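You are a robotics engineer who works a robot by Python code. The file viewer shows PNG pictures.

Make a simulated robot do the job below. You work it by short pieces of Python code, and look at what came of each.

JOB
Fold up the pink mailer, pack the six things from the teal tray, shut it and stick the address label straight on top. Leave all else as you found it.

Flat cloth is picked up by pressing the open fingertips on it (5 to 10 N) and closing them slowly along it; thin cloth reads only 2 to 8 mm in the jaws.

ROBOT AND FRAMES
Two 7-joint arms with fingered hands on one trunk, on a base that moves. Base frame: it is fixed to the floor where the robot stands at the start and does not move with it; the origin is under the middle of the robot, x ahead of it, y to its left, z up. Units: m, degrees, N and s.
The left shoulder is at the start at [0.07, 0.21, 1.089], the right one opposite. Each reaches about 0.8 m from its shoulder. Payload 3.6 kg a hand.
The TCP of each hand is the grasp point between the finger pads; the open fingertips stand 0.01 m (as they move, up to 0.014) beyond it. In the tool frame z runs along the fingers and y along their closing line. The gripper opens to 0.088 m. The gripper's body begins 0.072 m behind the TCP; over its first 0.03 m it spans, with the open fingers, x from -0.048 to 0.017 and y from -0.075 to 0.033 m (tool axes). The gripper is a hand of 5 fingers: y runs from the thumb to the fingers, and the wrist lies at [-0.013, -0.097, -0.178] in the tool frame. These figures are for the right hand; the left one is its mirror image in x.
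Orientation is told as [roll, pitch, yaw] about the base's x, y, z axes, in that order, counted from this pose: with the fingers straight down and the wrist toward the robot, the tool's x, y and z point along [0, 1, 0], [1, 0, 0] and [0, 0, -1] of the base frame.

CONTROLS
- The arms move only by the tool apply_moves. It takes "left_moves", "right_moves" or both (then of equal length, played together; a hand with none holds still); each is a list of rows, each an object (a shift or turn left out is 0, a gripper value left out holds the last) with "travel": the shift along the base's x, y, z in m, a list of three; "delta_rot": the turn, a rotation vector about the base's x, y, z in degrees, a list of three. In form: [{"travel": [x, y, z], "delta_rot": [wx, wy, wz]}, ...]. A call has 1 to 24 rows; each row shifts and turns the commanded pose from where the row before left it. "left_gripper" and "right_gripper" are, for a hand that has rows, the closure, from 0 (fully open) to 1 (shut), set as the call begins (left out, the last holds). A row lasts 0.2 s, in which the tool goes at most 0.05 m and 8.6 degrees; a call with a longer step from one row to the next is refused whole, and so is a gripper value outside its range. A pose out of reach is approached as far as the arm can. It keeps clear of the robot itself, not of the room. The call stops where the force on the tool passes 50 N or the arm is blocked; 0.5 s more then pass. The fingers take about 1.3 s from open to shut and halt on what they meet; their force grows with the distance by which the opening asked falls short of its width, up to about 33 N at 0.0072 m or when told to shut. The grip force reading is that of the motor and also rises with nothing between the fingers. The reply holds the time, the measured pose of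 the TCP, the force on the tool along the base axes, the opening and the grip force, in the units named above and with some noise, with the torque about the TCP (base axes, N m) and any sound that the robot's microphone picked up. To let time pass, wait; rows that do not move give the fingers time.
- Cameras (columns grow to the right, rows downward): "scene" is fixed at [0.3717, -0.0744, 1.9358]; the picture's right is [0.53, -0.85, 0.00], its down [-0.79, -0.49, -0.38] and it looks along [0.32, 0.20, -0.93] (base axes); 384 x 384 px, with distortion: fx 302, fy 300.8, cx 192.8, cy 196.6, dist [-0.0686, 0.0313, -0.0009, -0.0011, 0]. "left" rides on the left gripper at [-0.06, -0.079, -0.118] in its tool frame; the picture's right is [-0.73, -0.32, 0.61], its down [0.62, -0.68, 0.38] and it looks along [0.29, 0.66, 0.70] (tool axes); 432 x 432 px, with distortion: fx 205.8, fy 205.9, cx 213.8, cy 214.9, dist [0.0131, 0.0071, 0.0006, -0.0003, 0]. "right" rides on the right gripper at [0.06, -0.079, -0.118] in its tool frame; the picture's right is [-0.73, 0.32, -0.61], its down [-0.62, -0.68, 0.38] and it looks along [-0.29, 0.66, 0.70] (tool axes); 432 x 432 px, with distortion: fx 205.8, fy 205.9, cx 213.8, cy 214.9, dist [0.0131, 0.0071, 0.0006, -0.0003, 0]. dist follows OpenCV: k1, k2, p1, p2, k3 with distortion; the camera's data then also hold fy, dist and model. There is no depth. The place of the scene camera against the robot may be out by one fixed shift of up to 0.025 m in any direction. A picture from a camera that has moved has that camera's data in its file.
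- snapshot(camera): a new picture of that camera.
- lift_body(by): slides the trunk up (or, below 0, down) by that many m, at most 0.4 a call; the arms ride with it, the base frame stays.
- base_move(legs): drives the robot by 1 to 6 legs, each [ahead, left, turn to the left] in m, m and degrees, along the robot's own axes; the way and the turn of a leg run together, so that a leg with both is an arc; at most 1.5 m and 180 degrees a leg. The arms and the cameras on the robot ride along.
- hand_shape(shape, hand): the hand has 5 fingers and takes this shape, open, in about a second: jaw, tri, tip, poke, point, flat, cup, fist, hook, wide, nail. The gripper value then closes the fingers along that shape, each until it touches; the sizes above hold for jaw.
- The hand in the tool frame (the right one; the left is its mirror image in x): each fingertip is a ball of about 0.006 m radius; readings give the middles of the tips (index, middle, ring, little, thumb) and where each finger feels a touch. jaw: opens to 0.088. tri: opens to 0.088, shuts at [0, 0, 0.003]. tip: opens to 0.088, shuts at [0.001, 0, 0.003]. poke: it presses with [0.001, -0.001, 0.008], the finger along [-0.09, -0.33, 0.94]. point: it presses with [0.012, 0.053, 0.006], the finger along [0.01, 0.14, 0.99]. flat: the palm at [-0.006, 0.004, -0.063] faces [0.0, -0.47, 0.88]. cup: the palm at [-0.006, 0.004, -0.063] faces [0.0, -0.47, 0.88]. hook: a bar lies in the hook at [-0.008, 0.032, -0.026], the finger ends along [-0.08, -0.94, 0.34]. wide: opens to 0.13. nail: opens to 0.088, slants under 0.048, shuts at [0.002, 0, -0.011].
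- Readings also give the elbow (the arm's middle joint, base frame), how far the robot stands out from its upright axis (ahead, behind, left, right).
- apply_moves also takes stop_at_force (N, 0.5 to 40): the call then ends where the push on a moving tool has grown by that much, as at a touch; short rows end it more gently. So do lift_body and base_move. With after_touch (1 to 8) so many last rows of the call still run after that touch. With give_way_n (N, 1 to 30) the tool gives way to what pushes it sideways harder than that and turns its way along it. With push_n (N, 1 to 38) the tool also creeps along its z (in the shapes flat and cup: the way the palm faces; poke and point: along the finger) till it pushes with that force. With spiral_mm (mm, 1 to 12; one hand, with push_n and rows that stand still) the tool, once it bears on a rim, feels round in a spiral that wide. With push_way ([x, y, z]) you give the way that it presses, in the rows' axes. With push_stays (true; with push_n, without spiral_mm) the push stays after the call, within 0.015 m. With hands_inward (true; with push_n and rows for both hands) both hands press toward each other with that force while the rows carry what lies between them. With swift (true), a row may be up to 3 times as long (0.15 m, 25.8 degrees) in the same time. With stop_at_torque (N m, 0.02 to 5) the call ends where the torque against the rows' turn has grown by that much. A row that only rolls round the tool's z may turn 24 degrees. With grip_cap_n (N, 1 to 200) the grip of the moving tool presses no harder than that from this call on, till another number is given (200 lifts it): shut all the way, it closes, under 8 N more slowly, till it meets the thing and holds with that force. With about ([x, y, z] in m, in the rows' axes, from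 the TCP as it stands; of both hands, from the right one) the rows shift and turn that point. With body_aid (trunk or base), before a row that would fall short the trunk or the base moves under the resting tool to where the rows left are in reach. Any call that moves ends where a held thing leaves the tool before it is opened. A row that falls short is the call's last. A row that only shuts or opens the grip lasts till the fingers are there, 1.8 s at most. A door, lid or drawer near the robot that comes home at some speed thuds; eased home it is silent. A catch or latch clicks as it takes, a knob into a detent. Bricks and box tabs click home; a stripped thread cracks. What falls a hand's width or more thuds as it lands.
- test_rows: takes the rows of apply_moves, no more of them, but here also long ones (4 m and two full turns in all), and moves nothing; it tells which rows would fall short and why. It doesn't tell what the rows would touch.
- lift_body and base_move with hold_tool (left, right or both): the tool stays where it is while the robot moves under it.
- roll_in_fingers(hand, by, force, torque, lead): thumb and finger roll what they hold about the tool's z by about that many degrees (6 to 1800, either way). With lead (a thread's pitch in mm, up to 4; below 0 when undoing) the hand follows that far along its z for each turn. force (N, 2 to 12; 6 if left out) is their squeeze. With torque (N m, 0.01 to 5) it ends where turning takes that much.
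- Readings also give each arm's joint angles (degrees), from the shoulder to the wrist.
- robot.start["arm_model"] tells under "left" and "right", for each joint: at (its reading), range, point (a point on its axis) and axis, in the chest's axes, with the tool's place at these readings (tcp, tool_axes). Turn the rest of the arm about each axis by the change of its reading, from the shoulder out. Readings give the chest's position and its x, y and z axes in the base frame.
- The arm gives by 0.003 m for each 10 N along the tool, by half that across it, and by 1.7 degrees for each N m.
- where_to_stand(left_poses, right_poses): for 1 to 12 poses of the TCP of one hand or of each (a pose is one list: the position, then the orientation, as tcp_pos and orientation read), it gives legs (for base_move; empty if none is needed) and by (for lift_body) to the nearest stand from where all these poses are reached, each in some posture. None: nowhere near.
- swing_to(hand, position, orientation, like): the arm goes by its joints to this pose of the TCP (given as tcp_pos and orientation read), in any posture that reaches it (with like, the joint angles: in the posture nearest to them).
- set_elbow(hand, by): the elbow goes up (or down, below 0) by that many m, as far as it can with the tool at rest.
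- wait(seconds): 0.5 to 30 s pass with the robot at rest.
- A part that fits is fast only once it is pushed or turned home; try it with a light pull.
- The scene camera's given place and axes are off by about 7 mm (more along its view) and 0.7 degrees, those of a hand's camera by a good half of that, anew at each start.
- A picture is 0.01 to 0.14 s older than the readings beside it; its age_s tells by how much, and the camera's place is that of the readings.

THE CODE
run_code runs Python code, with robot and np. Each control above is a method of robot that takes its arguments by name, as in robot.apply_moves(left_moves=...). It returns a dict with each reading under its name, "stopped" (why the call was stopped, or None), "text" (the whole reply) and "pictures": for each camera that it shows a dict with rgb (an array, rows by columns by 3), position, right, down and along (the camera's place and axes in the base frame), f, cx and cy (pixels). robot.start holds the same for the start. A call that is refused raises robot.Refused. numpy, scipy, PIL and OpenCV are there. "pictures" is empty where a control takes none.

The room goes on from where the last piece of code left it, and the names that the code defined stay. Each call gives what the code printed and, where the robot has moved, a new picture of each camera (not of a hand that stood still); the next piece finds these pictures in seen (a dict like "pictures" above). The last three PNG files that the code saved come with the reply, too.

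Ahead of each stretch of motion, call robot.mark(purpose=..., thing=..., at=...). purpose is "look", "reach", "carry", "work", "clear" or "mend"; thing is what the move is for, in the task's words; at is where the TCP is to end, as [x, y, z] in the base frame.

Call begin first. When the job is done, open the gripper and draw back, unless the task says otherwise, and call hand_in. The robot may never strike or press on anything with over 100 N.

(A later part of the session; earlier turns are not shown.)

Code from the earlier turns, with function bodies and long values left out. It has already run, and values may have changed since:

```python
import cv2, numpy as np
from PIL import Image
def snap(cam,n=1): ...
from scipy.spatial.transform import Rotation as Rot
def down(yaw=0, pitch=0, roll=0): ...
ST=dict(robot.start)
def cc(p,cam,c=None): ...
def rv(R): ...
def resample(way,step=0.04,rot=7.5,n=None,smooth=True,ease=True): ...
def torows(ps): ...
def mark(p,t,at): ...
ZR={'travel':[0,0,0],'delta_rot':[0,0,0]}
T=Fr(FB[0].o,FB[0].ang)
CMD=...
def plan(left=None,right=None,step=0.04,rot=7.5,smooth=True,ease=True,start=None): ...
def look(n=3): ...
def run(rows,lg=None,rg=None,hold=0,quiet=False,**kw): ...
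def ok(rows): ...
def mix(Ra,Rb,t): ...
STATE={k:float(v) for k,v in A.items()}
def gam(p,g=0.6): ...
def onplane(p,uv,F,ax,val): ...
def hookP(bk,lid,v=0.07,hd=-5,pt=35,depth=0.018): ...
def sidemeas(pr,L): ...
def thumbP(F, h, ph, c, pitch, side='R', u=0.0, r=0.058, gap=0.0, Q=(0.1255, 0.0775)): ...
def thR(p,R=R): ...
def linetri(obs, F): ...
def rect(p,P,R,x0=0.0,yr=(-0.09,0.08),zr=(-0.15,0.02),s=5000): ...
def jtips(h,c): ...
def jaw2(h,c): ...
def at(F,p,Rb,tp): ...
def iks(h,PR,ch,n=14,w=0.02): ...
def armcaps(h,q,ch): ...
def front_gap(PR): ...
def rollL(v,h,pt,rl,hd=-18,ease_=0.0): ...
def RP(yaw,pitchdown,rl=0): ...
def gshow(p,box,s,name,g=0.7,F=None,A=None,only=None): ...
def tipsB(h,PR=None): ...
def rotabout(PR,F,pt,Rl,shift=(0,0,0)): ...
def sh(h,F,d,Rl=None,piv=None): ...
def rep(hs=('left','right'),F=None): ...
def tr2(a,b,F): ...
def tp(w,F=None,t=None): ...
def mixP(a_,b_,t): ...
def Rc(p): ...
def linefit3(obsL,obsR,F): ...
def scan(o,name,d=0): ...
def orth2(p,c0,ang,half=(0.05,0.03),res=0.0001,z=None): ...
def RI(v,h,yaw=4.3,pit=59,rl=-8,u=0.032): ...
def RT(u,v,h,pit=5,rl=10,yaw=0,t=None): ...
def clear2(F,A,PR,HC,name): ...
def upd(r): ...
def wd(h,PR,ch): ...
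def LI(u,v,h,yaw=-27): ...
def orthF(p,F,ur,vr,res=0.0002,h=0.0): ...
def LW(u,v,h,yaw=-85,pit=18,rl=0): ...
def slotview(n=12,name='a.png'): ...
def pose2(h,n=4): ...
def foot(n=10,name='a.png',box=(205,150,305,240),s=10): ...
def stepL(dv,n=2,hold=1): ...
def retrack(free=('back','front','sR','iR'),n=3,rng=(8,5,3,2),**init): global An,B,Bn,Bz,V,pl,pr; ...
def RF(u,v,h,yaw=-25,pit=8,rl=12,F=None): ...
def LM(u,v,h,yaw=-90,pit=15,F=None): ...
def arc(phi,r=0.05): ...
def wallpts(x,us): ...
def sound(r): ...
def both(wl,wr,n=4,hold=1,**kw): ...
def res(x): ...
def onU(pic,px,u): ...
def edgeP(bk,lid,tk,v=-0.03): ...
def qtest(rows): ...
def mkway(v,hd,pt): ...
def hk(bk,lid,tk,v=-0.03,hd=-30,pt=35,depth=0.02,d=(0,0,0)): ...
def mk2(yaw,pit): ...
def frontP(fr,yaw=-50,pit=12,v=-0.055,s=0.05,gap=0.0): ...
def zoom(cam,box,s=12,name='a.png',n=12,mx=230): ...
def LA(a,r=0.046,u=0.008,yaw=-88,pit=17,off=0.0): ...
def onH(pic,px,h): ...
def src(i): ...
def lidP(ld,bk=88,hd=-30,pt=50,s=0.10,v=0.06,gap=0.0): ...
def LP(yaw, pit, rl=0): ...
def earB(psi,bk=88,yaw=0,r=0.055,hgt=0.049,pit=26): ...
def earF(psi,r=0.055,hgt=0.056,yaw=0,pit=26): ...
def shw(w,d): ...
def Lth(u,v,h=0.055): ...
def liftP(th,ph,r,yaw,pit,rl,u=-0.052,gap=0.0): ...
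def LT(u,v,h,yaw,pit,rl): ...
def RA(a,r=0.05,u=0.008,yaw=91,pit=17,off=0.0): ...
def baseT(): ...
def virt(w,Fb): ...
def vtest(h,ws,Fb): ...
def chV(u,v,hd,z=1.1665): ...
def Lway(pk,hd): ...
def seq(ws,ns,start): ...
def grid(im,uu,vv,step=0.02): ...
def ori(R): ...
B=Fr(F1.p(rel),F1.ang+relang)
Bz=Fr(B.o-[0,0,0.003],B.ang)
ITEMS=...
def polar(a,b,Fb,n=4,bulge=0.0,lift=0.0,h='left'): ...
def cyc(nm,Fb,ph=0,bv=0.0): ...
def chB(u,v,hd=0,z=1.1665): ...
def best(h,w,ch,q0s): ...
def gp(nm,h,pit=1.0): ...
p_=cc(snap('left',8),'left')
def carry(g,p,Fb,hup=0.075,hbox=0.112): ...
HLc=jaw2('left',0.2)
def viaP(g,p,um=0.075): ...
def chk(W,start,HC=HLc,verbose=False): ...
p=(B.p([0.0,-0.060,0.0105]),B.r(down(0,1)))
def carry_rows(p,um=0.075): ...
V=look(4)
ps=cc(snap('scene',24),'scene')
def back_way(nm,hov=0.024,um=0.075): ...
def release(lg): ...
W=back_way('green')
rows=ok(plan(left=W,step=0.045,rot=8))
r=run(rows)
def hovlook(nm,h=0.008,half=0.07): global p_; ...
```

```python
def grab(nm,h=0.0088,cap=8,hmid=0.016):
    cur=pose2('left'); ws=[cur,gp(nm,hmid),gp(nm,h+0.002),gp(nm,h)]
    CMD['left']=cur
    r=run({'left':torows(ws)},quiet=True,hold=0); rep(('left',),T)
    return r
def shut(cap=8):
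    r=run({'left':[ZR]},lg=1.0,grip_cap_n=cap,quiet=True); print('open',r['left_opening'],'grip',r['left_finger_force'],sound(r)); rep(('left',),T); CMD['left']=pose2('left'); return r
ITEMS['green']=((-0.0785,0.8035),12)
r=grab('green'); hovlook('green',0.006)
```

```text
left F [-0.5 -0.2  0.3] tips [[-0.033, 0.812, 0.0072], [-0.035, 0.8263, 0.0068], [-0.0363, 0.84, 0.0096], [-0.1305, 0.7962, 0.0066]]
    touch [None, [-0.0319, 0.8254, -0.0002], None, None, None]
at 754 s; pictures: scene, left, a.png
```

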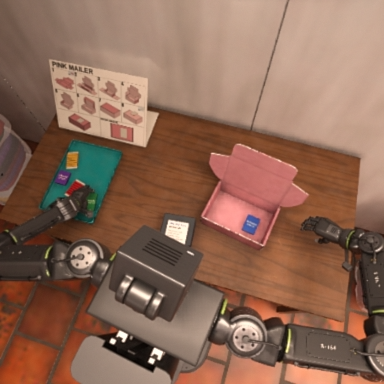

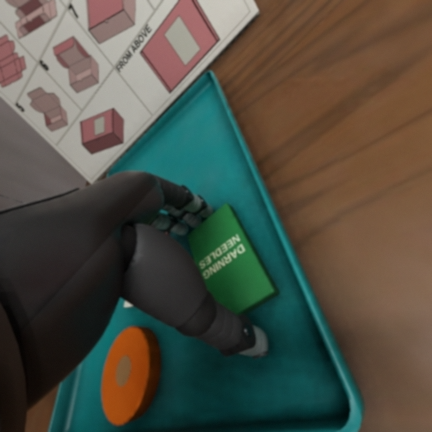

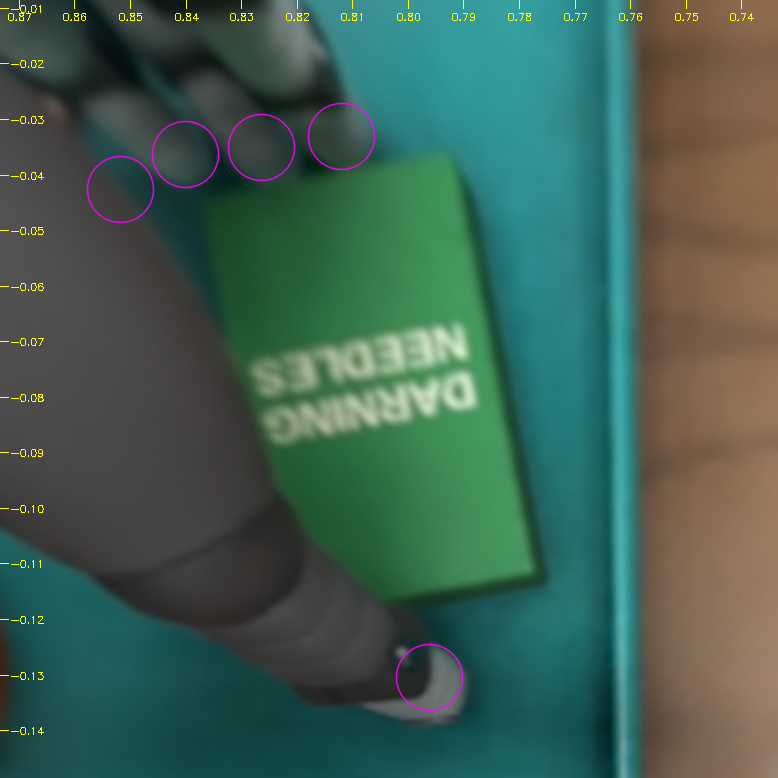

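```python
r=shut()
p=(B.p([0.0,0.052,0.009]),B.r(down(0,1)))
rows,W=carry_rows(p); chk(W,CMD['left']); ok(rows)
assert 0.068<r['left_opening']<0.08
mark('carry','green pack',p[0])
r=run(rows); print(sound(r)); rep(('left',))
```

```text
open 0.072 grip 8.2 []
left F [-1.  -0.4  2.3] tips [[-0.0396, 0.8103, 0.0056], [-0.0413, 0.8246, 0.0066], [-0.0492, 0.8383, 0.0096], [-0.1235, 0.798, 0.0067]]
    touch [[-0.0442, 0.8094, 0.0088], [-0.0426, 0.8236, 0.0032], [-0.0475, 0.8334, 0.0093], None, [-0.1198, 0.7966, 0.0055]]
{'sL': (26, 'f3p'), 'iL': (20, 'f3p')} other hand 193
TEST 20 rows: every row is in reach
left fingertips at the last pose, as now bent (base frame): [[0.819, 0.032, 0.788], [0.82, 0.046, 0.789], [0.813, 0.061, 0.792], [0.811, 0.073, 0.804], [0.735, 0.029, 0.789]]
t 761.6 stopped: None
  left [0.7779, 0.0345, 0.7914] [0.2, -0.8, 5.4] F [0.3, 0.1, 1.0] M [0.0, 0.07, -0.04] open 0.068 grip 7.7 q [84.1, 7.2, -121.5, 101.3, 35.9, -70.3, 113.8]
  | left_touch: [[-0.0052, 0.0399, 0.0004], [0.0095, 0.0385, 0.0035], [0.0198, 0.0382, -0.0007], -, [-0.0008, -0.0379, 0.0032]]
  | left joints allow a turn about the tool's z of: [80.0, -80.0]
  err left [1.3 1.3 0.5] [-0.1  0.2 -0.1]
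[]
left F [0.3 0.1 1. ] tips [[0.0431, 0.048, 0.007], [0.0443, 0.0631, 0.0069], [0.0392, 0.0769, 0.0099], [-0.0386, 0.0533, 0.0074]]
    touch [[0.0413, 0.0479, 0.0096], [0.04, 0.0626, 0.0065], [0.0397, 0.0729, 0.0107], None, [-0.0364, 0.0525, 0.0058]]
at 762 s; pictures: scene, left
```

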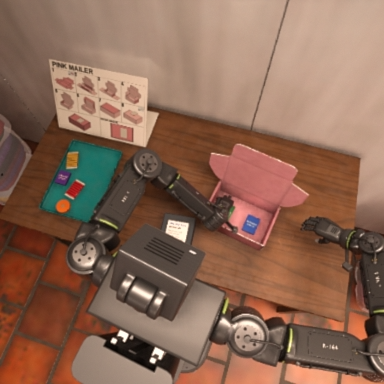

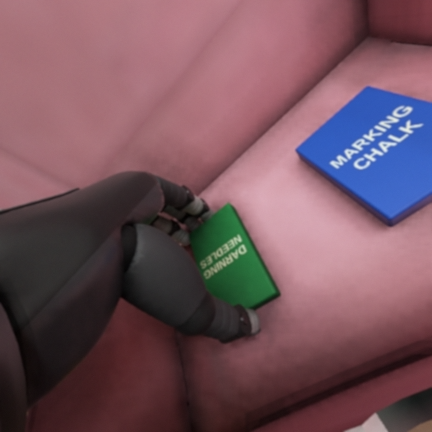

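```python
p_=cc(snap('left',4),'left')
Image.fromarray(grid(*orthF(p_,B,(-0.09,0.09),(-0.13,0.10),0.00025,0.007),0.01)).save('a.png')
```

```text
at 762 s; pictures: a.png
```

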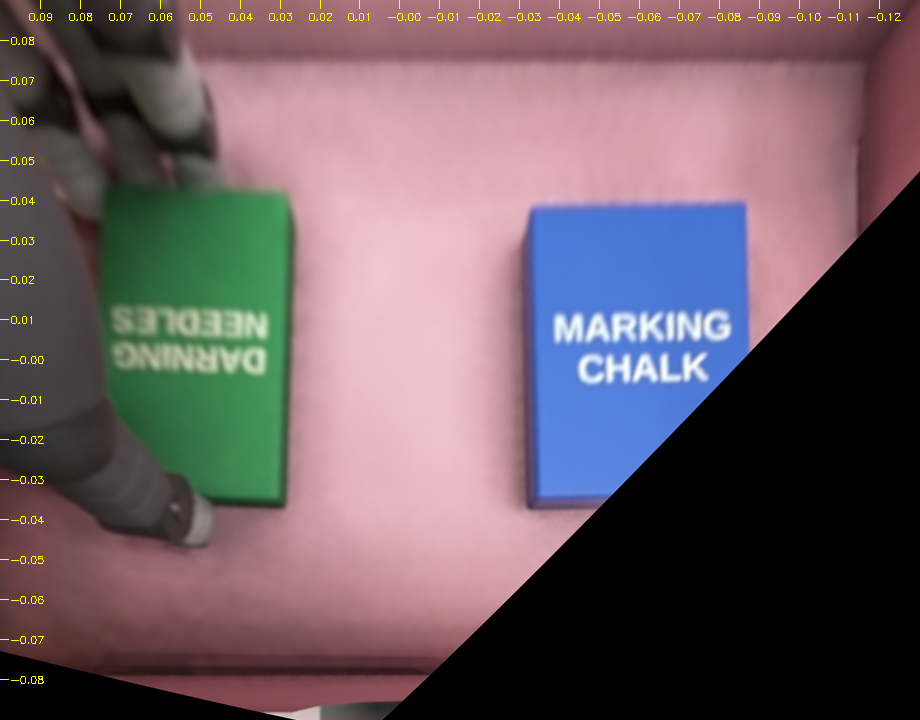

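```python
mark('clear','green pack',CMD['left'][0]+[0,0,0.07])
release(0.0)
ITEMS['purple']=((-0.0135,0.960),0)
W=back_way('purple',0.03); chk(W,CMD['left'],jaw2('left',0)); rows=ok(plan(left=W,step=0.045,rot=8))
mark('reach','purple box',gp('purple',0.009)[0])
r=run(rows); print(sound(r)); rep(('left',),T); hovlook('purple',0.009)
```

```text
open 0.0799 [] [-0.2, -0.2, 0.1]
{'back': (26, 'f1'), 'front': (24, 't0'), 'sL': (25, 'f3p'), 'iL': (19, 'f3p')} other hand 193
TEST 20 rows: every row is in reach
left fingertips at the last pose, as now bent (base frame): [[0.592, 0.697, 0.811], [0.588, 0.711, 0.81], [0.584, 0.725, 0.813], [0.579, 0.736, 0.829], [0.495, 0.674, 0.81]]
t 773.7 stopped: None
  left [0.543, 0.686, 0.8143] [-0.1, -0.7, 16.2] F [0.3, -0.3, 0.6] M [0.01, -0.01, 0.0] open 0.08 grip 0.0 q [105.8, 108.8, -131.8, 83.7, 108.0, -27.6, -30.2]
  | left joints allow a turn about the tool's z of: [40.0, 0.0]
  err left [ 0.7 -1.3 -1.2] [-0.4  0.3  0. ]
[]
left F [ 0.2 -0.4  0.6] tips [[0.0371, 0.9529, 0.0276], [0.0374, 0.9677, 0.0266], [0.0364, 0.9818, 0.0284], [-0.0629, 0.9583, 0.0265]]
    touch [None, None, None, None, None]
at 784 s; pictures: scene, left, a.png
```

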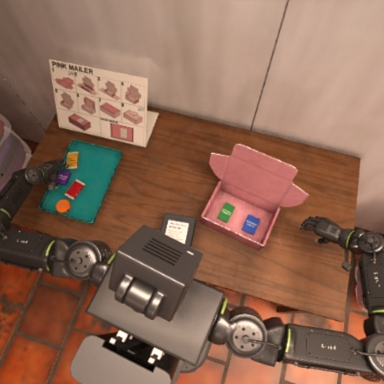

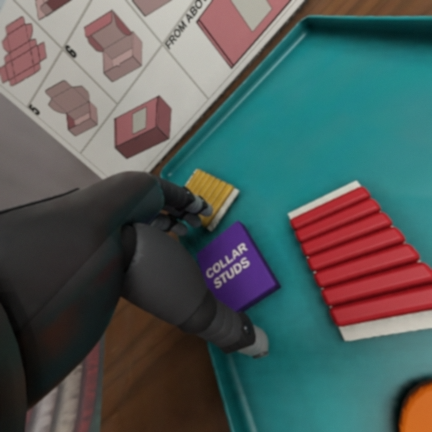

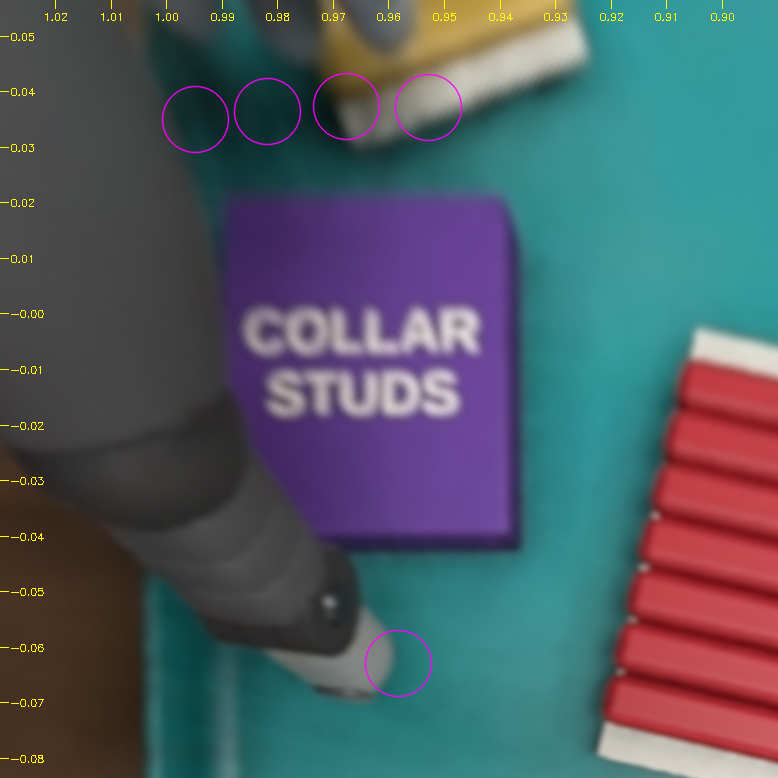

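```python
ITEMS['purple']=((-0.012,0.960),0)
cur=pose2('left'); CMD['left']=cur
ws=[cur,gp('purple',0.026,0.3),gp('purple',0.021,0.3),gp('purple',0.015,0.3),gp('purple',0.011,0.3),gp('purple',0.0095,0.3)]
r=run({'left':torows(ws)},lg=0.25,stop_at_force=3); rep(('left',),T); hovlook('purple',0.010)
```

```text
t 790.8 stopped: None
  left [0.5447, 0.6891, 0.7942] [0.5, -0.6, 16.2] F [0.0, 0.2, 1.3] M [0.07, -0.09, -0.02] open 0.064 grip 0.1 q [109.3, 106.5, -139.0, 80.6, 112.6, -24.2, -34.3]
  | left_touch: [-, [0.0065, 0.0414, 0.0083], -, -, -]
  | left joints allow a turn about the tool's z of: [10.0, 0.0]
  err left [0.4 0.4 0.4] [ 0.4 -0.3  0.1]
left F [0.1 0.2 1.3] tips [[0.0272, 0.9553, 0.0077], [0.028, 0.9694, 0.0073], [0.028, 0.9827, 0.0106], [-0.051, 0.9603, 0.0075]]
    touch [None, [0.03, 0.9669, 0.0021], None, None, None]
at 791 s; pictures: scene, left, a.png
```

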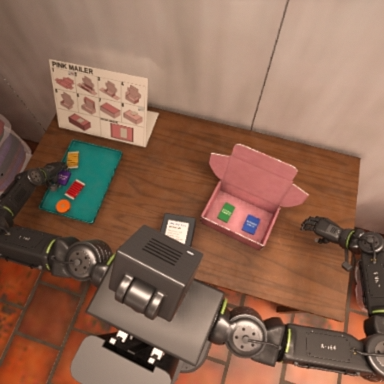

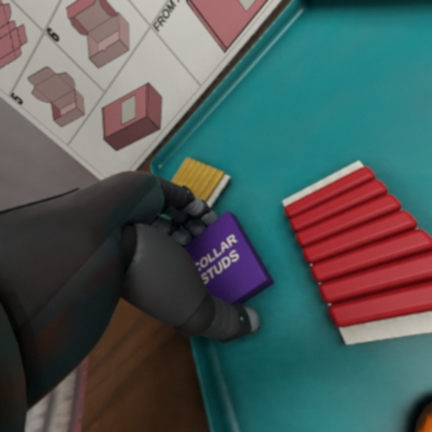

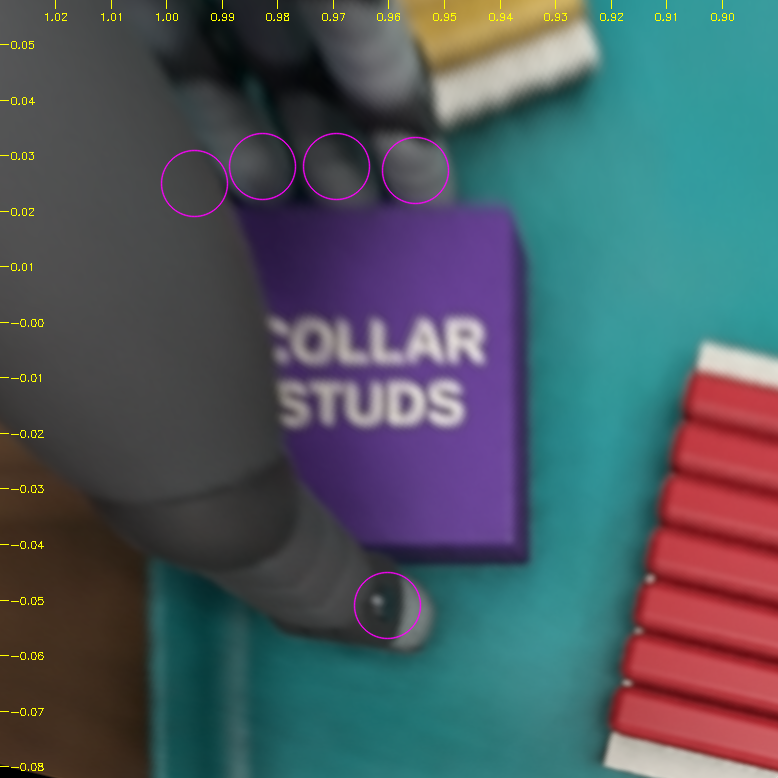

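```python
r=shut()
p=(B.p([0.0,-0.0055,0.024]),B.r(down(0,0.3)))
W=viaP(CMD['left'],p)+[p]; rows=plan(left=W,step=0.045,rot=8); chk(W,CMD['left']); ok(rows)
assert 0.052<r['left_opening']<0.064
mark('carry','purple box',p[0]-[0,0,0.014])
r=run(rows); print(sound(r)); rep(('left',))
p_=cc(snap('left',3),'left')
a=grid(*orthF(p_,B,(-0.06,0.06),(-0.09,0.07),0.00025,0.024),0.01); b=grid(*orthF(p_,B,(-0.06,0.06),(-0.09,0.07),0.00025,0.007),0.01)
Image.fromarray(np.hstack([a,b])).save('a.png')
```

```text
open 0.0544 grip 7.9 []
left F [-1.5 -1.1  2.2] tips [[0.0213, 0.9557, 0.0075], [0.0228, 0.9696, 0.0074], [0.0227, 0.9835, 0.0105], [-0.0469, 0.9592, 0.0076]]
    touch [[0.0184, 0.9551, 0.0077], [0.0194, 0.9684, 0.0054], [0.0167, 0.9832, 0.0103], None, [-0.0436, 0.9591, 0.0054]]
{} other hand 141
TEST 21 rows: every row is in reach
left fingertips at the last pose, as now bent (base frame): [[0.816, -0.025, 0.804], [0.814, -0.011, 0.804], [0.813, 0.003, 0.807], [0.808, 0.015, 0.817], [0.746, -0.027, 0.805]]
t 797.2 stopped: None
  left [0.781, -0.0246, 0.8074] [0.1, -0.2, 5.4] F [-0.1, 0.2, 0.1] M [0.01, 0.02, -0.03] open 0.054 grip 8.2 q [82.6, -1.1, -116.4, 94.3, 40.9, -73.6, 110.5]
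  | left_touch: [[-0.0049, 0.0311, 0.003], [0.0089, 0.0309, 0.0029], [0.0229, 0.0298, 0.0003], -, [0.0009, -0.0298, 0.0017]]
  | left joints allow a turn about the tool's z of: [70.0, -50.0]
  err left [-1.  -0.6  0.5] [-0.2  0.2 -0.2]
[]
left F [-0.1  0.2  0.1] tips [[0.0321, -0.0109, 0.0218], [0.0337, 0.003, 0.0215], [0.0336, 0.0169, 0.0245], [-0.0346, -0.0051, 0.0229]]
    touch [[0.03, -0.011, 0.0216], [0.0299, 0.0028, 0.0216], [0.0288, 0.0168, 0.0242], None, [-0.0308, -0.005, 0.0228]]
at 797 s; pictures: scene, left, a.png
```

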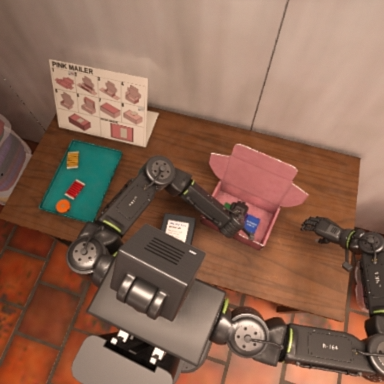

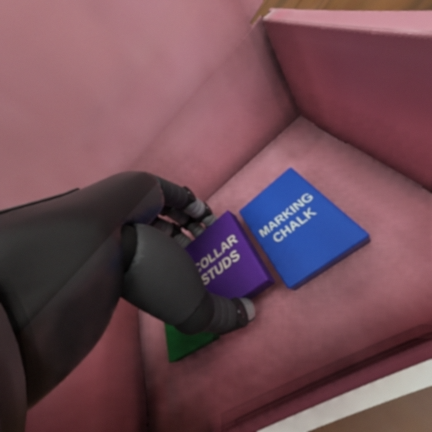

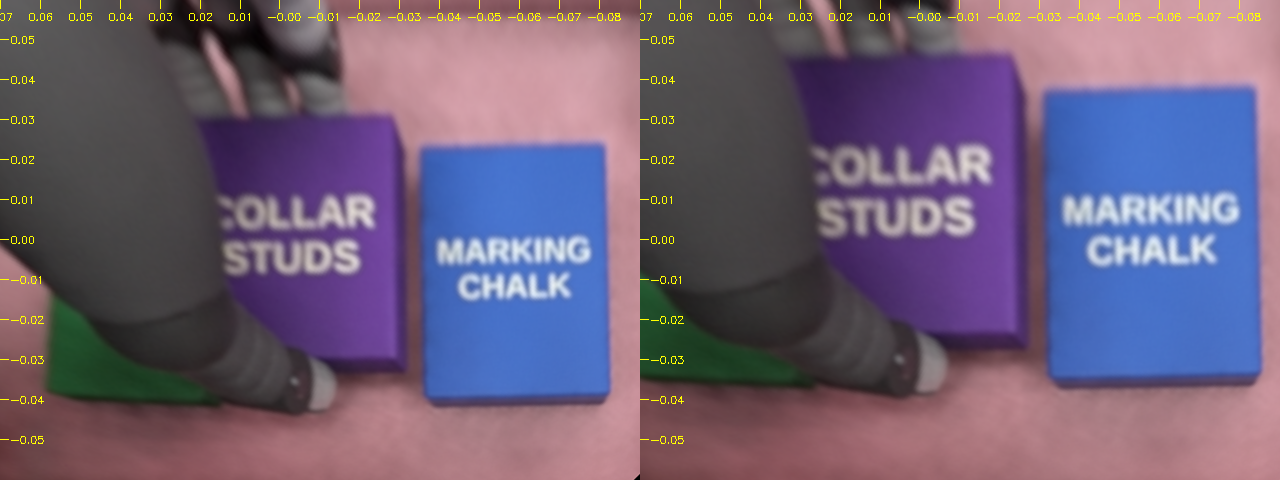

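```python
def setdown(dv,du,h):
    cur=pose2('left'); Pb=B.inv(cur[0]); CMD['left']=cur
    t=(B.p([Pb[0]+du,Pb[1]+dv,h]),cur[1]); r=run({'left':torows([cur,(t[0]+[0,0,0.004],t[1]),t])},quiet=True); rep(('left',)); return r
setdown(0.0013,0,0.0095)
mark('clear','purple box',CMD['left'][0]+[0,0,0.07])
release(0.18)
ITEMS['red']=((-0.0455,0.890),77)
W=back_way('red',0.026); chk(W,CMD['left'],jaw2('left',0.18)); rows=plan(left=W,step=0.045,rot=8); print(len(rows['left']),qtest(rows))
```

```text
left F [-0.   0.9 -0.8] tips [[0.0327, -0.0085, 0.0072], [0.0342, 0.0054, 0.007], [0.0342, 0.0193, 0.01], [-0.0341, -0.0027, 0.0084]]
    touch [[0.0302, -0.0093, 0.0073], [0.03, 0.0037, 0.0054], [0.03, 0.0184, 0.0109], None, [-0.0297, -0.0033, 0.0076]]
open 0.0712 [] [0.3, -0.2, 0.0]
{} other hand 143
20 left hand would fall short: row 15, 16, 17 (row 15: joint 3, 6 at its end (1 is at the shoulder); short by 0.022 m and 3.0 degrees; another posture of the arm reaches the
at 800 s; pictures: scene, left
```

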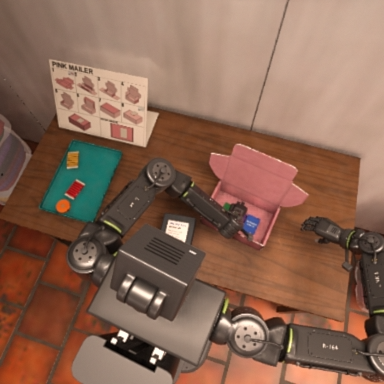

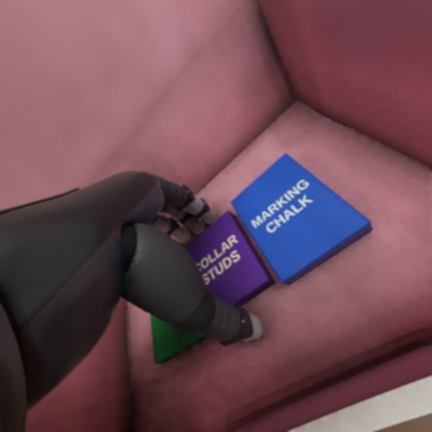

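```python
def viaP(g,p,um=0.075,ex=1.0,pb=0.0,hm=0.12,h1=0.085):
    G=T.inv(g[0]); Pb=B.inv(p[0])
    pts=[g[0]+[0,0,0.028],T.p([G[0]*0.65+um*0.35,G[1]-0.08,h1]),T.p([um,0.60,hm]),B.p([Pb[0]*0.5,0.24,0.122]),B.p([Pb[0],Pb[1]+0.035,0.112]),B.p([Pb[0],Pb[1],0.075])]
    L=np.r_[0,np.cumsum(np.linalg.norm(np.diff(pts,axis=0),axis=1))]; f=np.clip(L/L[4],0,1)**ex
    bump=[0,0.7,1,0.6,0,0]
    return [(P_,mix(g[1],p[1],t)@Rot.from_rotvec([np.radians(SGP*pb*b_),0,0]).as_matrix()) for P_,t,b_ in zip(pts,f,bump)]
SGP=1
if (down(0,0)@Rot.from_rotvec([0.2,0,0]).as_matrix())[0,2]<0: SGP=-1
OPT=[dict(),dict(pb=10),dict(ex=0.75),dict(ex=0.75,pb=10),dict(hm=0.10,h1=0.07,pb=10),dict(um=0.10,pb=10,hm=0.11),dict(ex=0.6,pb=15,hm=0.1,h1=0.07),dict(um=0.11,ex=0.7,pb=15,hm=0.1,h1=0.07)]
def find_back(nm,hov=0.026):
    for o in OPT:
        W=viaP(gp(nm,0.02),CMD['left'],**o)[::-1]+[gp(nm,hov)]; rows=plan(left=W,step=0.045,rot=8); t=qtest(rows); print(o,len(rows['left']),t[:110])
        if 'every row' in t: return W,rows
W,rows=find_back('red'); chk(W,CMD['left'],jaw2('left',0.18))
```

```text
{} 20 left hand would fall short: row 15, 16, 17 (row 15: joint 3, 6 at its end (1 is at the shoulder); short by 0.0
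{'pb': 10} 20 left hand would fall short: row 12, 13, 14, 15, 16 (row 12: joint 3, 6 at its end (1 is at the shoulder); shor
{'ex': 0.75} 20 every row is in reach
{} other hand 143
at 800 s; pictures: scene
```

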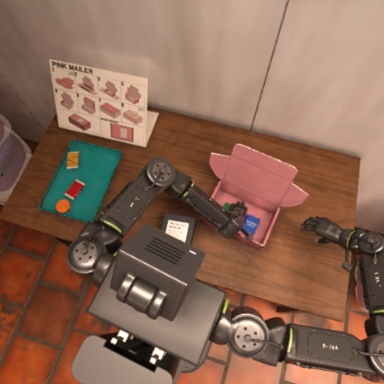

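```python
mark('reach','red ribbon card',gp('red',0.009)[0])
r=run(rows); print(sound(r)); rep(('left',),T); hovlook('red',0.006)
```

```text
t 804.8 stopped: None
  left [0.5319, 0.6136, 0.8094] [0.3, -1.1, 93.1] F [0.7, 0.2, 0.3] M [-0.02, 0.0, 0.0] open 0.0706 grip 0.1 q [86.9, 98.4, -123.6, 112.9, 35.2, -71.8, 121.3]
  | left joints allow a turn about the tool's z of: [70.0, -20.0]
  err left [-0.7  1.2 -0.2] [ 0.1  0.3 -0. ]
[]
left F [ 0.7 -0.   0.3] tips [[-0.0318, 0.9319, 0.0236], [-0.045, 0.9344, 0.0234], [-0.0591, 0.9371, 0.027], [-0.0552, 0.8505, 0.023]]
    touch [None, None, None, None, None]
at 805 s; pictures: scene, left, a.png
```

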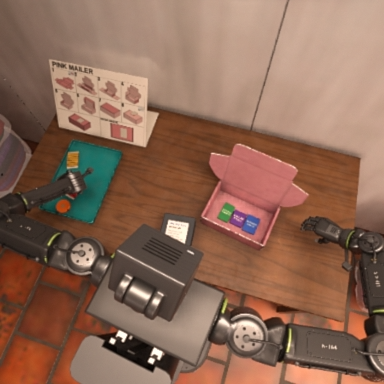

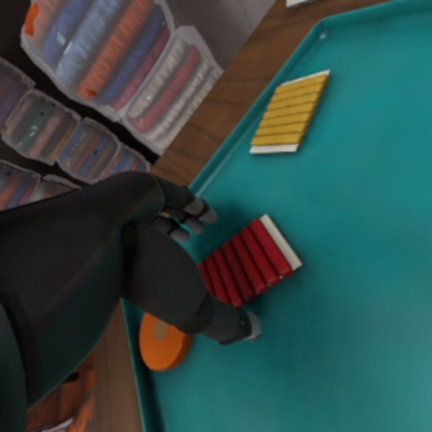

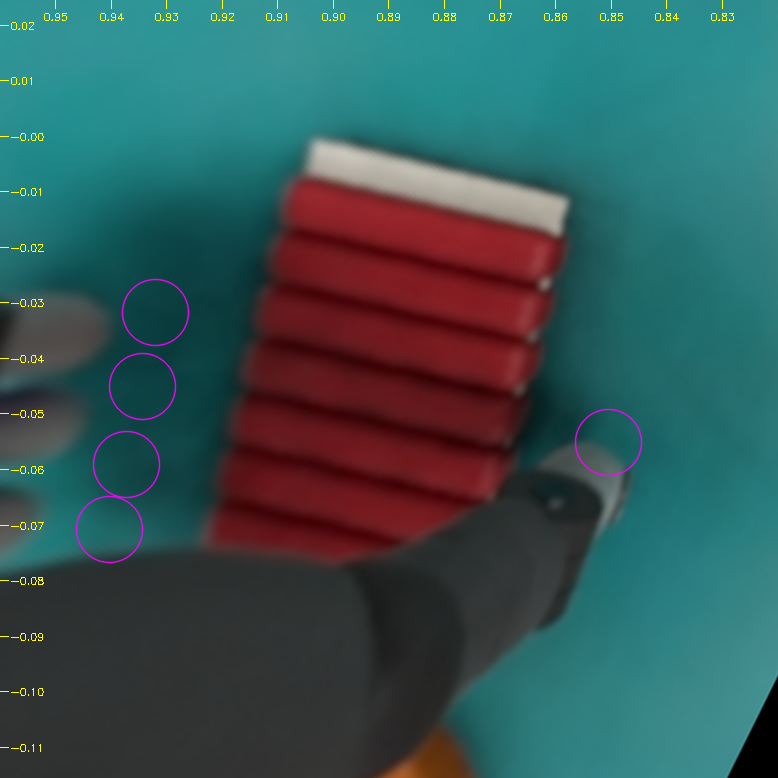

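```python
r=grab('red',0.0098); r=shut()
def find_carry(p,HC=HLc):
    for o in OPT:
        W=viaP(CMD['left'],p,**o)+[p]; rows=plan(left=W,step=0.045,rot=8); t=qtest(rows); print(o,len(rows['left']),t[:110])
        if 'every row' in t: chk(W,CMD['left'],HC); return W,rows
p=(B.p([0.0,-0.043,0.026]),B.r(down(0,1)))
W,rows=find_carry(p)
```

```text
left F [0.5 0.4 0.5] tips [[-0.0314, 0.9303, 0.0079], [-0.0446, 0.9327, 0.0077], [-0.0588, 0.9355, 0.0112], [-0.0548, 0.8488, 0.008]]
    touch [None, None, None, None, None]
open 0.0425 grip 8.1 []
left F [0.3 0.1 0.5] tips [[-0.0343, 0.9146, 0.0081], [-0.0483, 0.9179, 0.0074], [-0.0633, 0.9218, 0.0103], [-0.0522, 0.8616, 0.0083]]
    touch [[-0.0346, 0.9114, 0.0085], [-0.049, 0.9144, 0.0081], [-0.0638, 0.9167, 0.0115], None, [-0.0507, 0.8643, 0.008]]
{} 21 left hand would fall short: row 12, 13, 14, 15, 16, 17, 18, 19, 20, 21 (row 12: joint 1, 2 at its end (1 is at
{'pb': 10} 21 left hand would fall short: row 12, 13, 14, 15, 16, 17, 18, 19, 20, 21 (row 12: joint 1, 2, 6 at its end (1 is
{'ex': 0.75} 21 every row is in reach
{} other hand 111
at 808 s; pictures: scene, left
```

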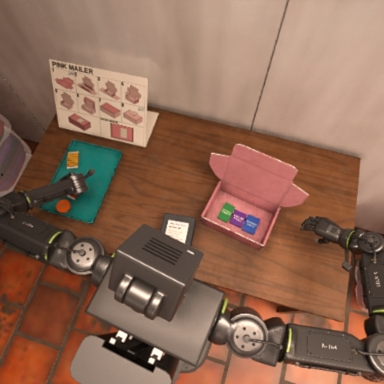

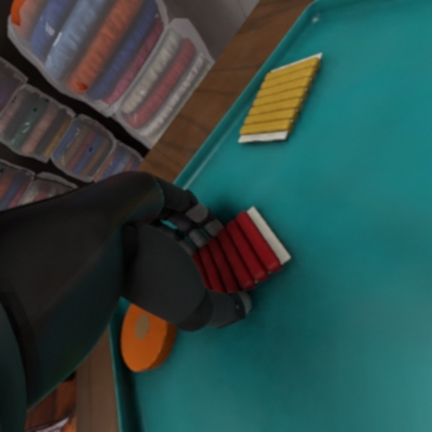

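```python
mark('carry','red ribbon card',p[0]-[0,0,0.006])
r=run(rows); print(sound(r)); rep(('left',))
assert not r['bad'] and r['left_opening']>0.035
r=run({'left':[{'travel':[0,0,-0.003],'delta_rot':[0,0,0]}]*3},stop_at_force=1.5,quiet=True); rep(('left',)); print(B.inv(pose2('left')[0]))
```

```text
t 813.0 stopped: None
  left [0.7869, -0.0598, 0.8083] [0.1, -1.2, 6.0] F [0.2, 0.2, -0.4] M [-0.02, 0.03, 0.03] open 0.042 grip 8.4 q [74.8, -5.0, -108.5, 87.3, 35.9, -79.1, 104.2]
  | left_touch: [[-0.0042, 0.0233, 0.0029], [0.0091, 0.0226, 0.0027], [0.0232, 0.0232, -0.0003], -, [-0.0004, -0.0248, 0.0025]]
  | left joints allow a turn about the tool's z of: [70.0, -30.0]
  err left [-0.6  1.6 -2. ] [-0.1 -0.3  0.4]
[]
left F [ 0.2  0.2 -0.4] tips [[0.0264, -0.0464, 0.0215], [0.0264, -0.032, 0.0208], [0.0263, -0.0179, 0.0242], [-0.0299, -0.0417, 0.02]]
    touch [[0.0229, -0.0453, 0.0217], [0.0221, -0.032, 0.0218], [0.0225, -0.0179, 0.0248], None, [-0.0252, -0.0419, 0.0209]]
t 814.2 stopped: stopped in row 3 (left hand): the force on the tool changed by as much as was asked; the commanded pose now lies on the row's line, as far along as the tool got
  left [0.7873, -0.0612, 0.8052] [0.1, -1.1, 6.0] F [0.7, -0.3, 0.8] M [0.0, 0.02, -0.03] open 0.042 grip 8.5 q [73.4, -4.6, -107.0, 87.2, 34.7, -79.9, 102.9]
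  | left_touch: [[-0.0053, 0.0226, 0.0026], [0.0088, 0.0236, 0.0032], [0.0229, 0.0236, 0.0006], -, [0.0002, -0.0254, 0.003]]
  | left joints allow a turn about the tool's z of: [70.0, -30.0]
  | stopped in row 3 (left hand): the force on the tool changed by as much as was asked; the commanded pose now lies on the row's line, as far along as the tool got
  err left [0. 0. 0.] [0. 0. 0.]
left F [ 0.7 -0.4  0.8] tips [[0.0278, -0.048, 0.019], [0.0278, -0.0336, 0.0183], [0.0276, -0.0195, 0.0216], [-0.0285, -0.0432, 0.0176]]
    touch [[0.0236, -0.048, 0.0194], [0.0245, -0.0339, 0.0188], [0.0243, -0.0198, 0.0214], None, [-0.0245, -0.0428, 0.018]]
[ 0.0009 -0.0428  0.0215]
at 814 s; pictures: scene, left
```

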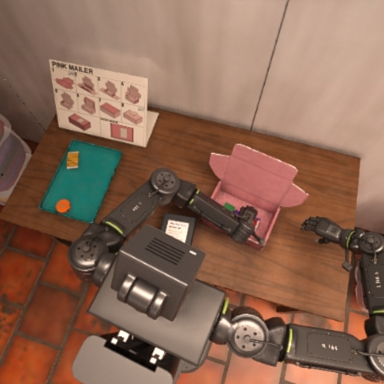

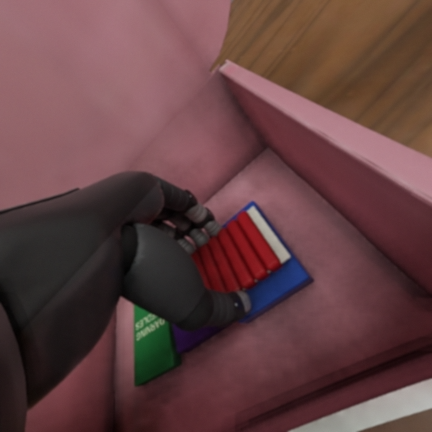

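```python
mark('clear','red ribbon card',CMD['left'][0]+[0,0,0.06])
release(0.33)
ITEMS['yellow']=((0.078-0.012*0.932+0.002*0.363,0.961-0.012*0.363-0.002*0.932),111.3)
W,rows=find_back('yellow',0.028); chk(W,CMD['left'],jaw2('left',0.33))
Hc=jaw2('left',0.33); print('max u',max(T.inv(w[0]+Hc[0]@w[1].T)[:,0].max() for w in resample([CMD['left']]+W,0.02,5)))
```

```text
open 0.0593 [] [0.4, -0.4, 0.1]
{} 22 left hand would fall short: row 15, 16, 17, 18 (row 15: joint 3, 6 at its end (1 is at the shoulder); short by
{'pb': 10} 22 left hand would fall short: row 12, 13, 14, 15, 16, 17, 18, 19 (row 12: joint 3, 6 at its end (1 is at the sho
{'ex': 0.75} 22 every row is in reach
{} other hand 111
max u 0.1599435820532573
at 815 s; pictures: scene, left
```

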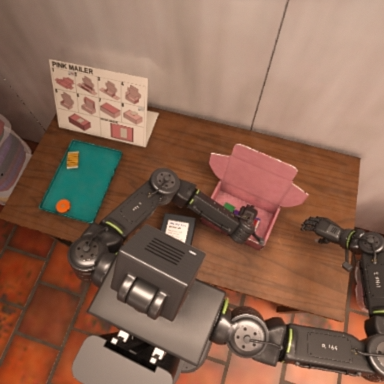

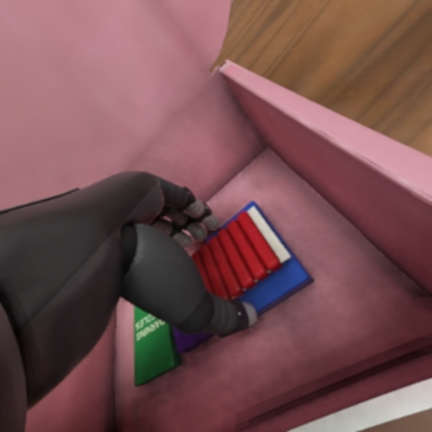

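```python
mark('reach','yellow card',gp('yellow',0.009)[0])
r=run(rows); print(sound(r)); rep(('left',),T); hovlook('yellow',0.006)
```

```text
t 820.9 stopped: None
  left [0.622, 0.7073, 0.8131] [0.2, -1.1, 127.3] F [0.2, -0.3, -0.8] M [-0.01, 0.0, 0.0] open 0.0597 grip 0.1 q [93.4, 67.5, -133.3, 66.0, 73.2, -73.5, 126.9]
  | left joints allow a turn about the tool's z of: [90.0, -30.0]
  err left [-0.9  0.5  0.9] [ 0.1  0.1 -0.1]
[]
left F [ 0.1 -0.3 -0.8] tips [[0.0588, 0.99, 0.0262], [0.0447, 0.9847, 0.0267], [0.032, 0.9814, 0.0296], [0.0801, 0.9214, 0.0255]]
    touch [None, None, None, None, None]
at 821 s; pictures: scene, left, a.png
```

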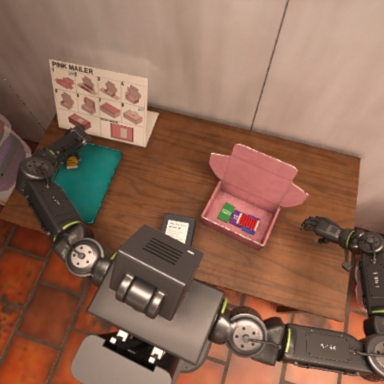

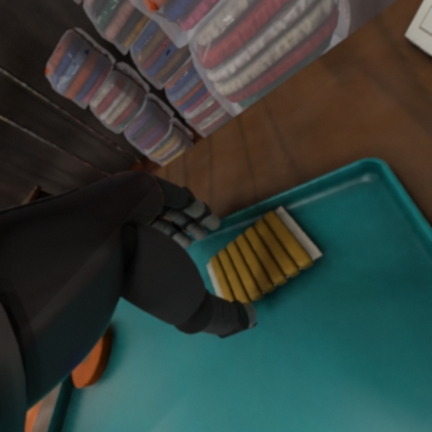

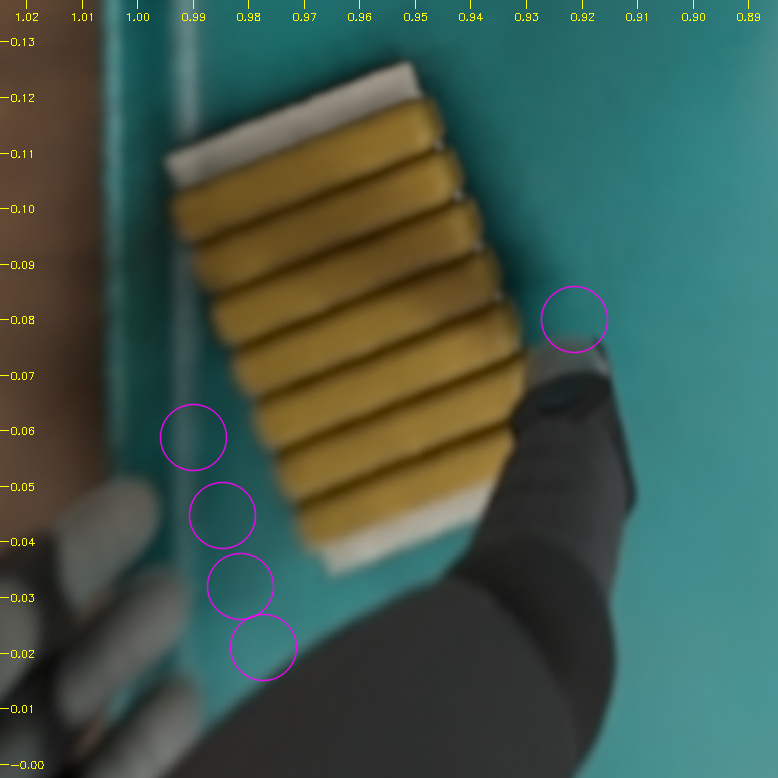

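```python
cur=T.inv(pose2('left')[0]); print(cur)
ITEMS['yellow']=((cur[0]+0.004*0.932+0.0015*0.363,cur[1]+0.004*0.363-0.0015*0.932),111.3)
r=grab('yellow',0.0100); r=shut()
p=(B.p([0.0,0.036,0.026]),B.r(down(0,1)))
W,rows=find_carry(p)
```

```text
[0.0668 0.9555 0.0289]
left F [-0.3 -0.   2.4] tips [[0.0643, 0.9901, 0.0077], [0.0501, 0.9847, 0.0082], [0.0375, 0.9815, 0.0111], [0.0855, 0.9214, 0.0069]]
    touch [None, [0.0474, 0.9979, 0.0142], None, None, [0.0898, 0.9183, 0.0003]]
open 0.0461 grip 0.0 []
left F [ 0.1 -1.5  3.3] tips [[0.067, 0.9793, 0.0087], [0.0523, 0.974, 0.009], [0.0401, 0.9691, 0.0124], [0.0829, 0.9226, 0.0089]]
    touch [[0.0682, 0.9745, 0.0095], [0.0548, 0.9695, 0.0086], None, None, [0.086, 0.9225, 0.0024]]
{} 20 left hand would fall short: row 5, 6 (row 5: joint 3, 6 at its end (1 is at the shoulder); short by 0.021 m an
{'pb': 10} 20 left hand would fall short: row 4, 5, 6, 7, 8, 9, 10 (row 4: joint 3, 6 at its end (1 is at the shoulder); sho
{'ex': 0.75} 21 every row is in reach
{} other hand 178
at 823 s; pictures: scene, left
```

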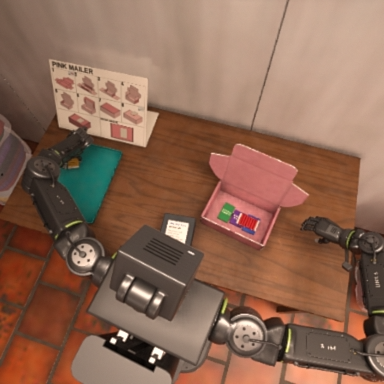

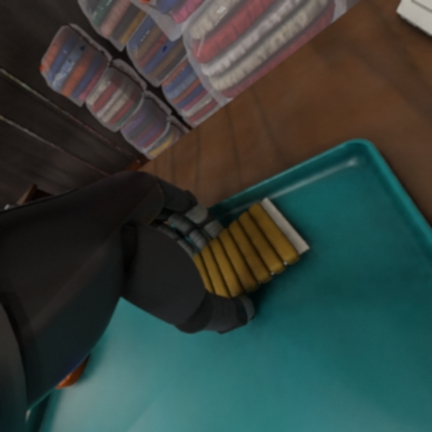

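```python
r=run({'left':[{'travel':[0,0,0.0007],'delta_rot':[0,0,0]},ZR]},lg=1.0); rep(('left',),T); hovlook('yellow',0.007)
```

```text
t 823.4 stopped: None
  left [0.6257, 0.7068, 0.794] [0.2, -1.1, 127.3] F [-0.3, -0.2, 0.3] M [-0.03, -0.01, 0.02] open 0.041 grip 8.4 q [89.0, 64.9, -132.4, 62.2, 75.0, -70.8, 127.0]
  | left_touch: [[-0.0048, 0.0209, 0.0023], [0.0106, 0.0197, 0.0029], [0.0228, 0.0198, 0.0001], -, [-0.0014, -0.028, 0.0031]]
  | left joints allow a turn about the tool's z of: [80.0, -30.0]
  err left [ 0.7  1.  -2.7] [0.1 0.1 0.1]
left F [-0.3 -0.1  0.3] tips [[0.0679, 0.9792, 0.0076], [0.0541, 0.9722, 0.0065], [0.0426, 0.9684, 0.009], [0.0846, 0.9256, 0.0074]]
    touch [[0.0691, 0.9754, 0.0076], [0.0551, 0.9687, 0.007], [0.0438, 0.9644, 0.0098], None, [0.0835, 0.9286, 0.0059]]
at 823 s; pictures: scene, left, a.png
```

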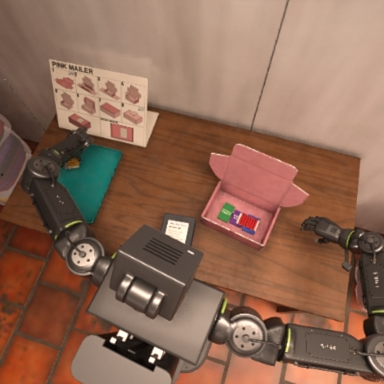

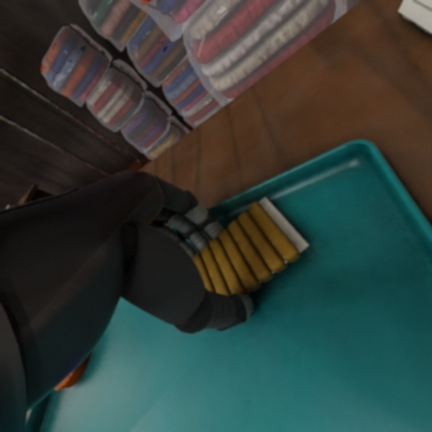

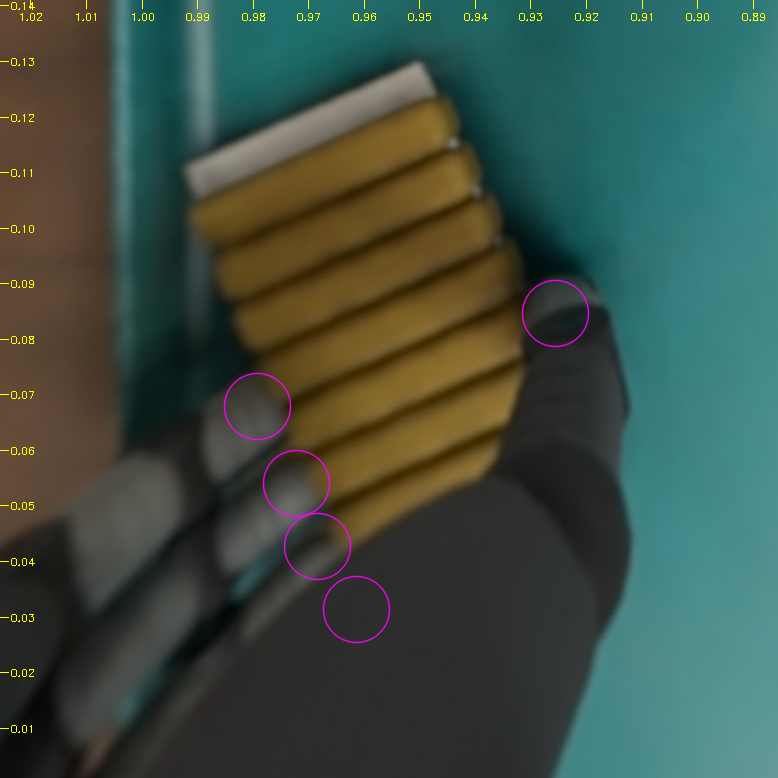

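```python
CMD['left']=pose2('left')
p=(B.p([0.0,0.056,0.026]),B.r(down(-2,1)))
OPT=[OPT[2]]+OPT[:2]+OPT[3:]
W,rows=find_carry(p)
mark('carry','yellow card',p[0]-[0,0,0.006])
r=run(rows); print(sound(r)); rep(('left',))
assert not r['bad'] and r['left_opening']>0.035
r=run({'left':[{'travel':[0,0,-0.003],'delta_rot':[0,0,0]}]*3},stop_at_force=1.5,quiet=True); rep(('left',)); print(B.inv(pose2('left')[0]))
```

```text
{'ex': 0.75} 21 every row is in reach
{'sL': (24, 'f3m'), 'iL': (18, 'f3m')} other hand 200
t 829.0 stopped: None
  left [0.7761, 0.038, 0.8089] [-0.2, -0.8, 3.9] F [-0.4, 0.6, -0.7] M [0.02, -0.01, 0.0] open 0.0408 grip 7.9 q [89.7, 7.5, -123.6, 105.1, 38.6, -68.2, 115.3]
  | left_touch: [[-0.0043, 0.0212, 0.0032], [0.0087, 0.0213, 0.0021], [0.0217, 0.0201, 0.0005], -, [0.0001, -0.0272, 0.0027]]
  | left joints allow a turn about the tool's z of: [170.0, -90.0]
  err left [-0.   0.7 -0.4] [-0.3  0.1  0.3]
[]
left F [-0.3  0.6 -0.7] tips [[0.0248, 0.0509, 0.0236], [0.0241, 0.0639, 0.0224], [0.0246, 0.0784, 0.0248], [-0.0312, 0.0584, 0.0223]]
    touch [[0.0211, 0.0518, 0.0227], [0.0216, 0.0648, 0.0238], [0.0208, 0.0778, 0.0253], None, [-0.0271, 0.0576, 0.0225]]
t 830.4 stopped: stopped in row 3 (left hand): the force on the tool changed by as much as was asked; the commanded pose now lies on the row's line, as far along as the tool got
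  left [0.7756, 0.038, 0.8033] [-0.2, -0.8, 3.9] F [-1.3, 0.2, 0.0] M [0.0, -0.03, -0.03] open 0.0408 grip 7.9 q [88.8, 7.4, -123.8, 104.5, 37.7, -68.1, 115.4]
  | left_touch: [[-0.0043, 0.0211, 0.0033], [0.0091, 0.0205, 0.0026], [0.0218, 0.0205, 0.0015], -, [-0.0014, -0.0265, 0.0016]]
  | left joints allow a turn about the tool's z of: [170.0, -90.0]
  | stopped in row 3 (left hand): the force on the tool changed by as much as was asked; the commanded pose now lies on the row's line, as far along as the tool got
  err left [0. 0. 0.] [0. 0. 0.]
left F [-1.3  0.3  0. ] tips [[0.0249, 0.0512, 0.0171], [0.0256, 0.0649, 0.0163], [0.0248, 0.0787, 0.0183], [-0.0309, 0.0568, 0.0169]]
    touch [[0.0212, 0.0521, 0.0161], [0.021, 0.0655, 0.0167], [0.0214, 0.0782, 0.0178], None, [-0.0263, 0.0565, 0.0171]]
[0.0002 0.0571 0.0191]
at 830 s; pictures: scene, left
```

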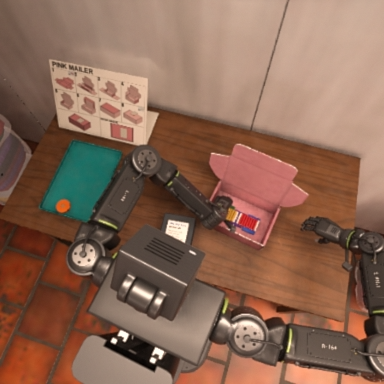

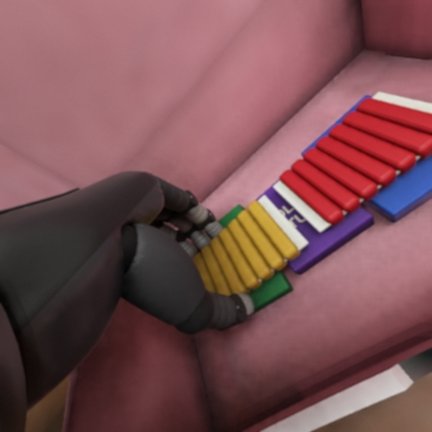

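```python
mark('clear','yellow card',CMD['left'][0]+[0,0,0.06])
release(0.18)
ITEMS['tin']=((-0.1285,0.9065),66)
W,rows=find_back('tin',0.028); chk(W,CMD['left'],jaw2('left',0.18))
mark('reach','orange tin',gp('tin',0.010)[0])
r=run(rows); print(sound(r)); rep(('left',),T); hovlook('tin',0.011)
```

```text
open 0.0722 [] [-0.8, 0.7, -0.8]
{'ex': 0.75} 20 every row is in reach
{'sL': (21, 'f3p'), 'iL': (15, 'f3p')} other hand 201
t 836.9 stopped: None
  left [0.4476, 0.6043, 0.8111] [0.1, -0.8, 82.1] F [0.6, 0.1, 0.6] M [-0.01, 0.02, 0.0] open 0.0722 grip 0.1 q [93.9, 122.5, -128.9, 123.1, 23.9, -62.6, 101.2]
  | left joints allow a turn about the tool's z of: [190.0, -90.0]
  err left [-1.3 -0.7 -0.6] [-0.1 -0.1 -0.1]
[]
left F [ 0.6 -0.1  0.6] tips [[-0.108, 0.9424, 0.0243], [-0.1211, 0.9485, 0.024], [-0.1331, 0.9545, 0.0283], [-0.1483, 0.8665, 0.0234]]
    touch [None, None, None, None, None]
at 837 s; pictures: scene, left, a.png
```

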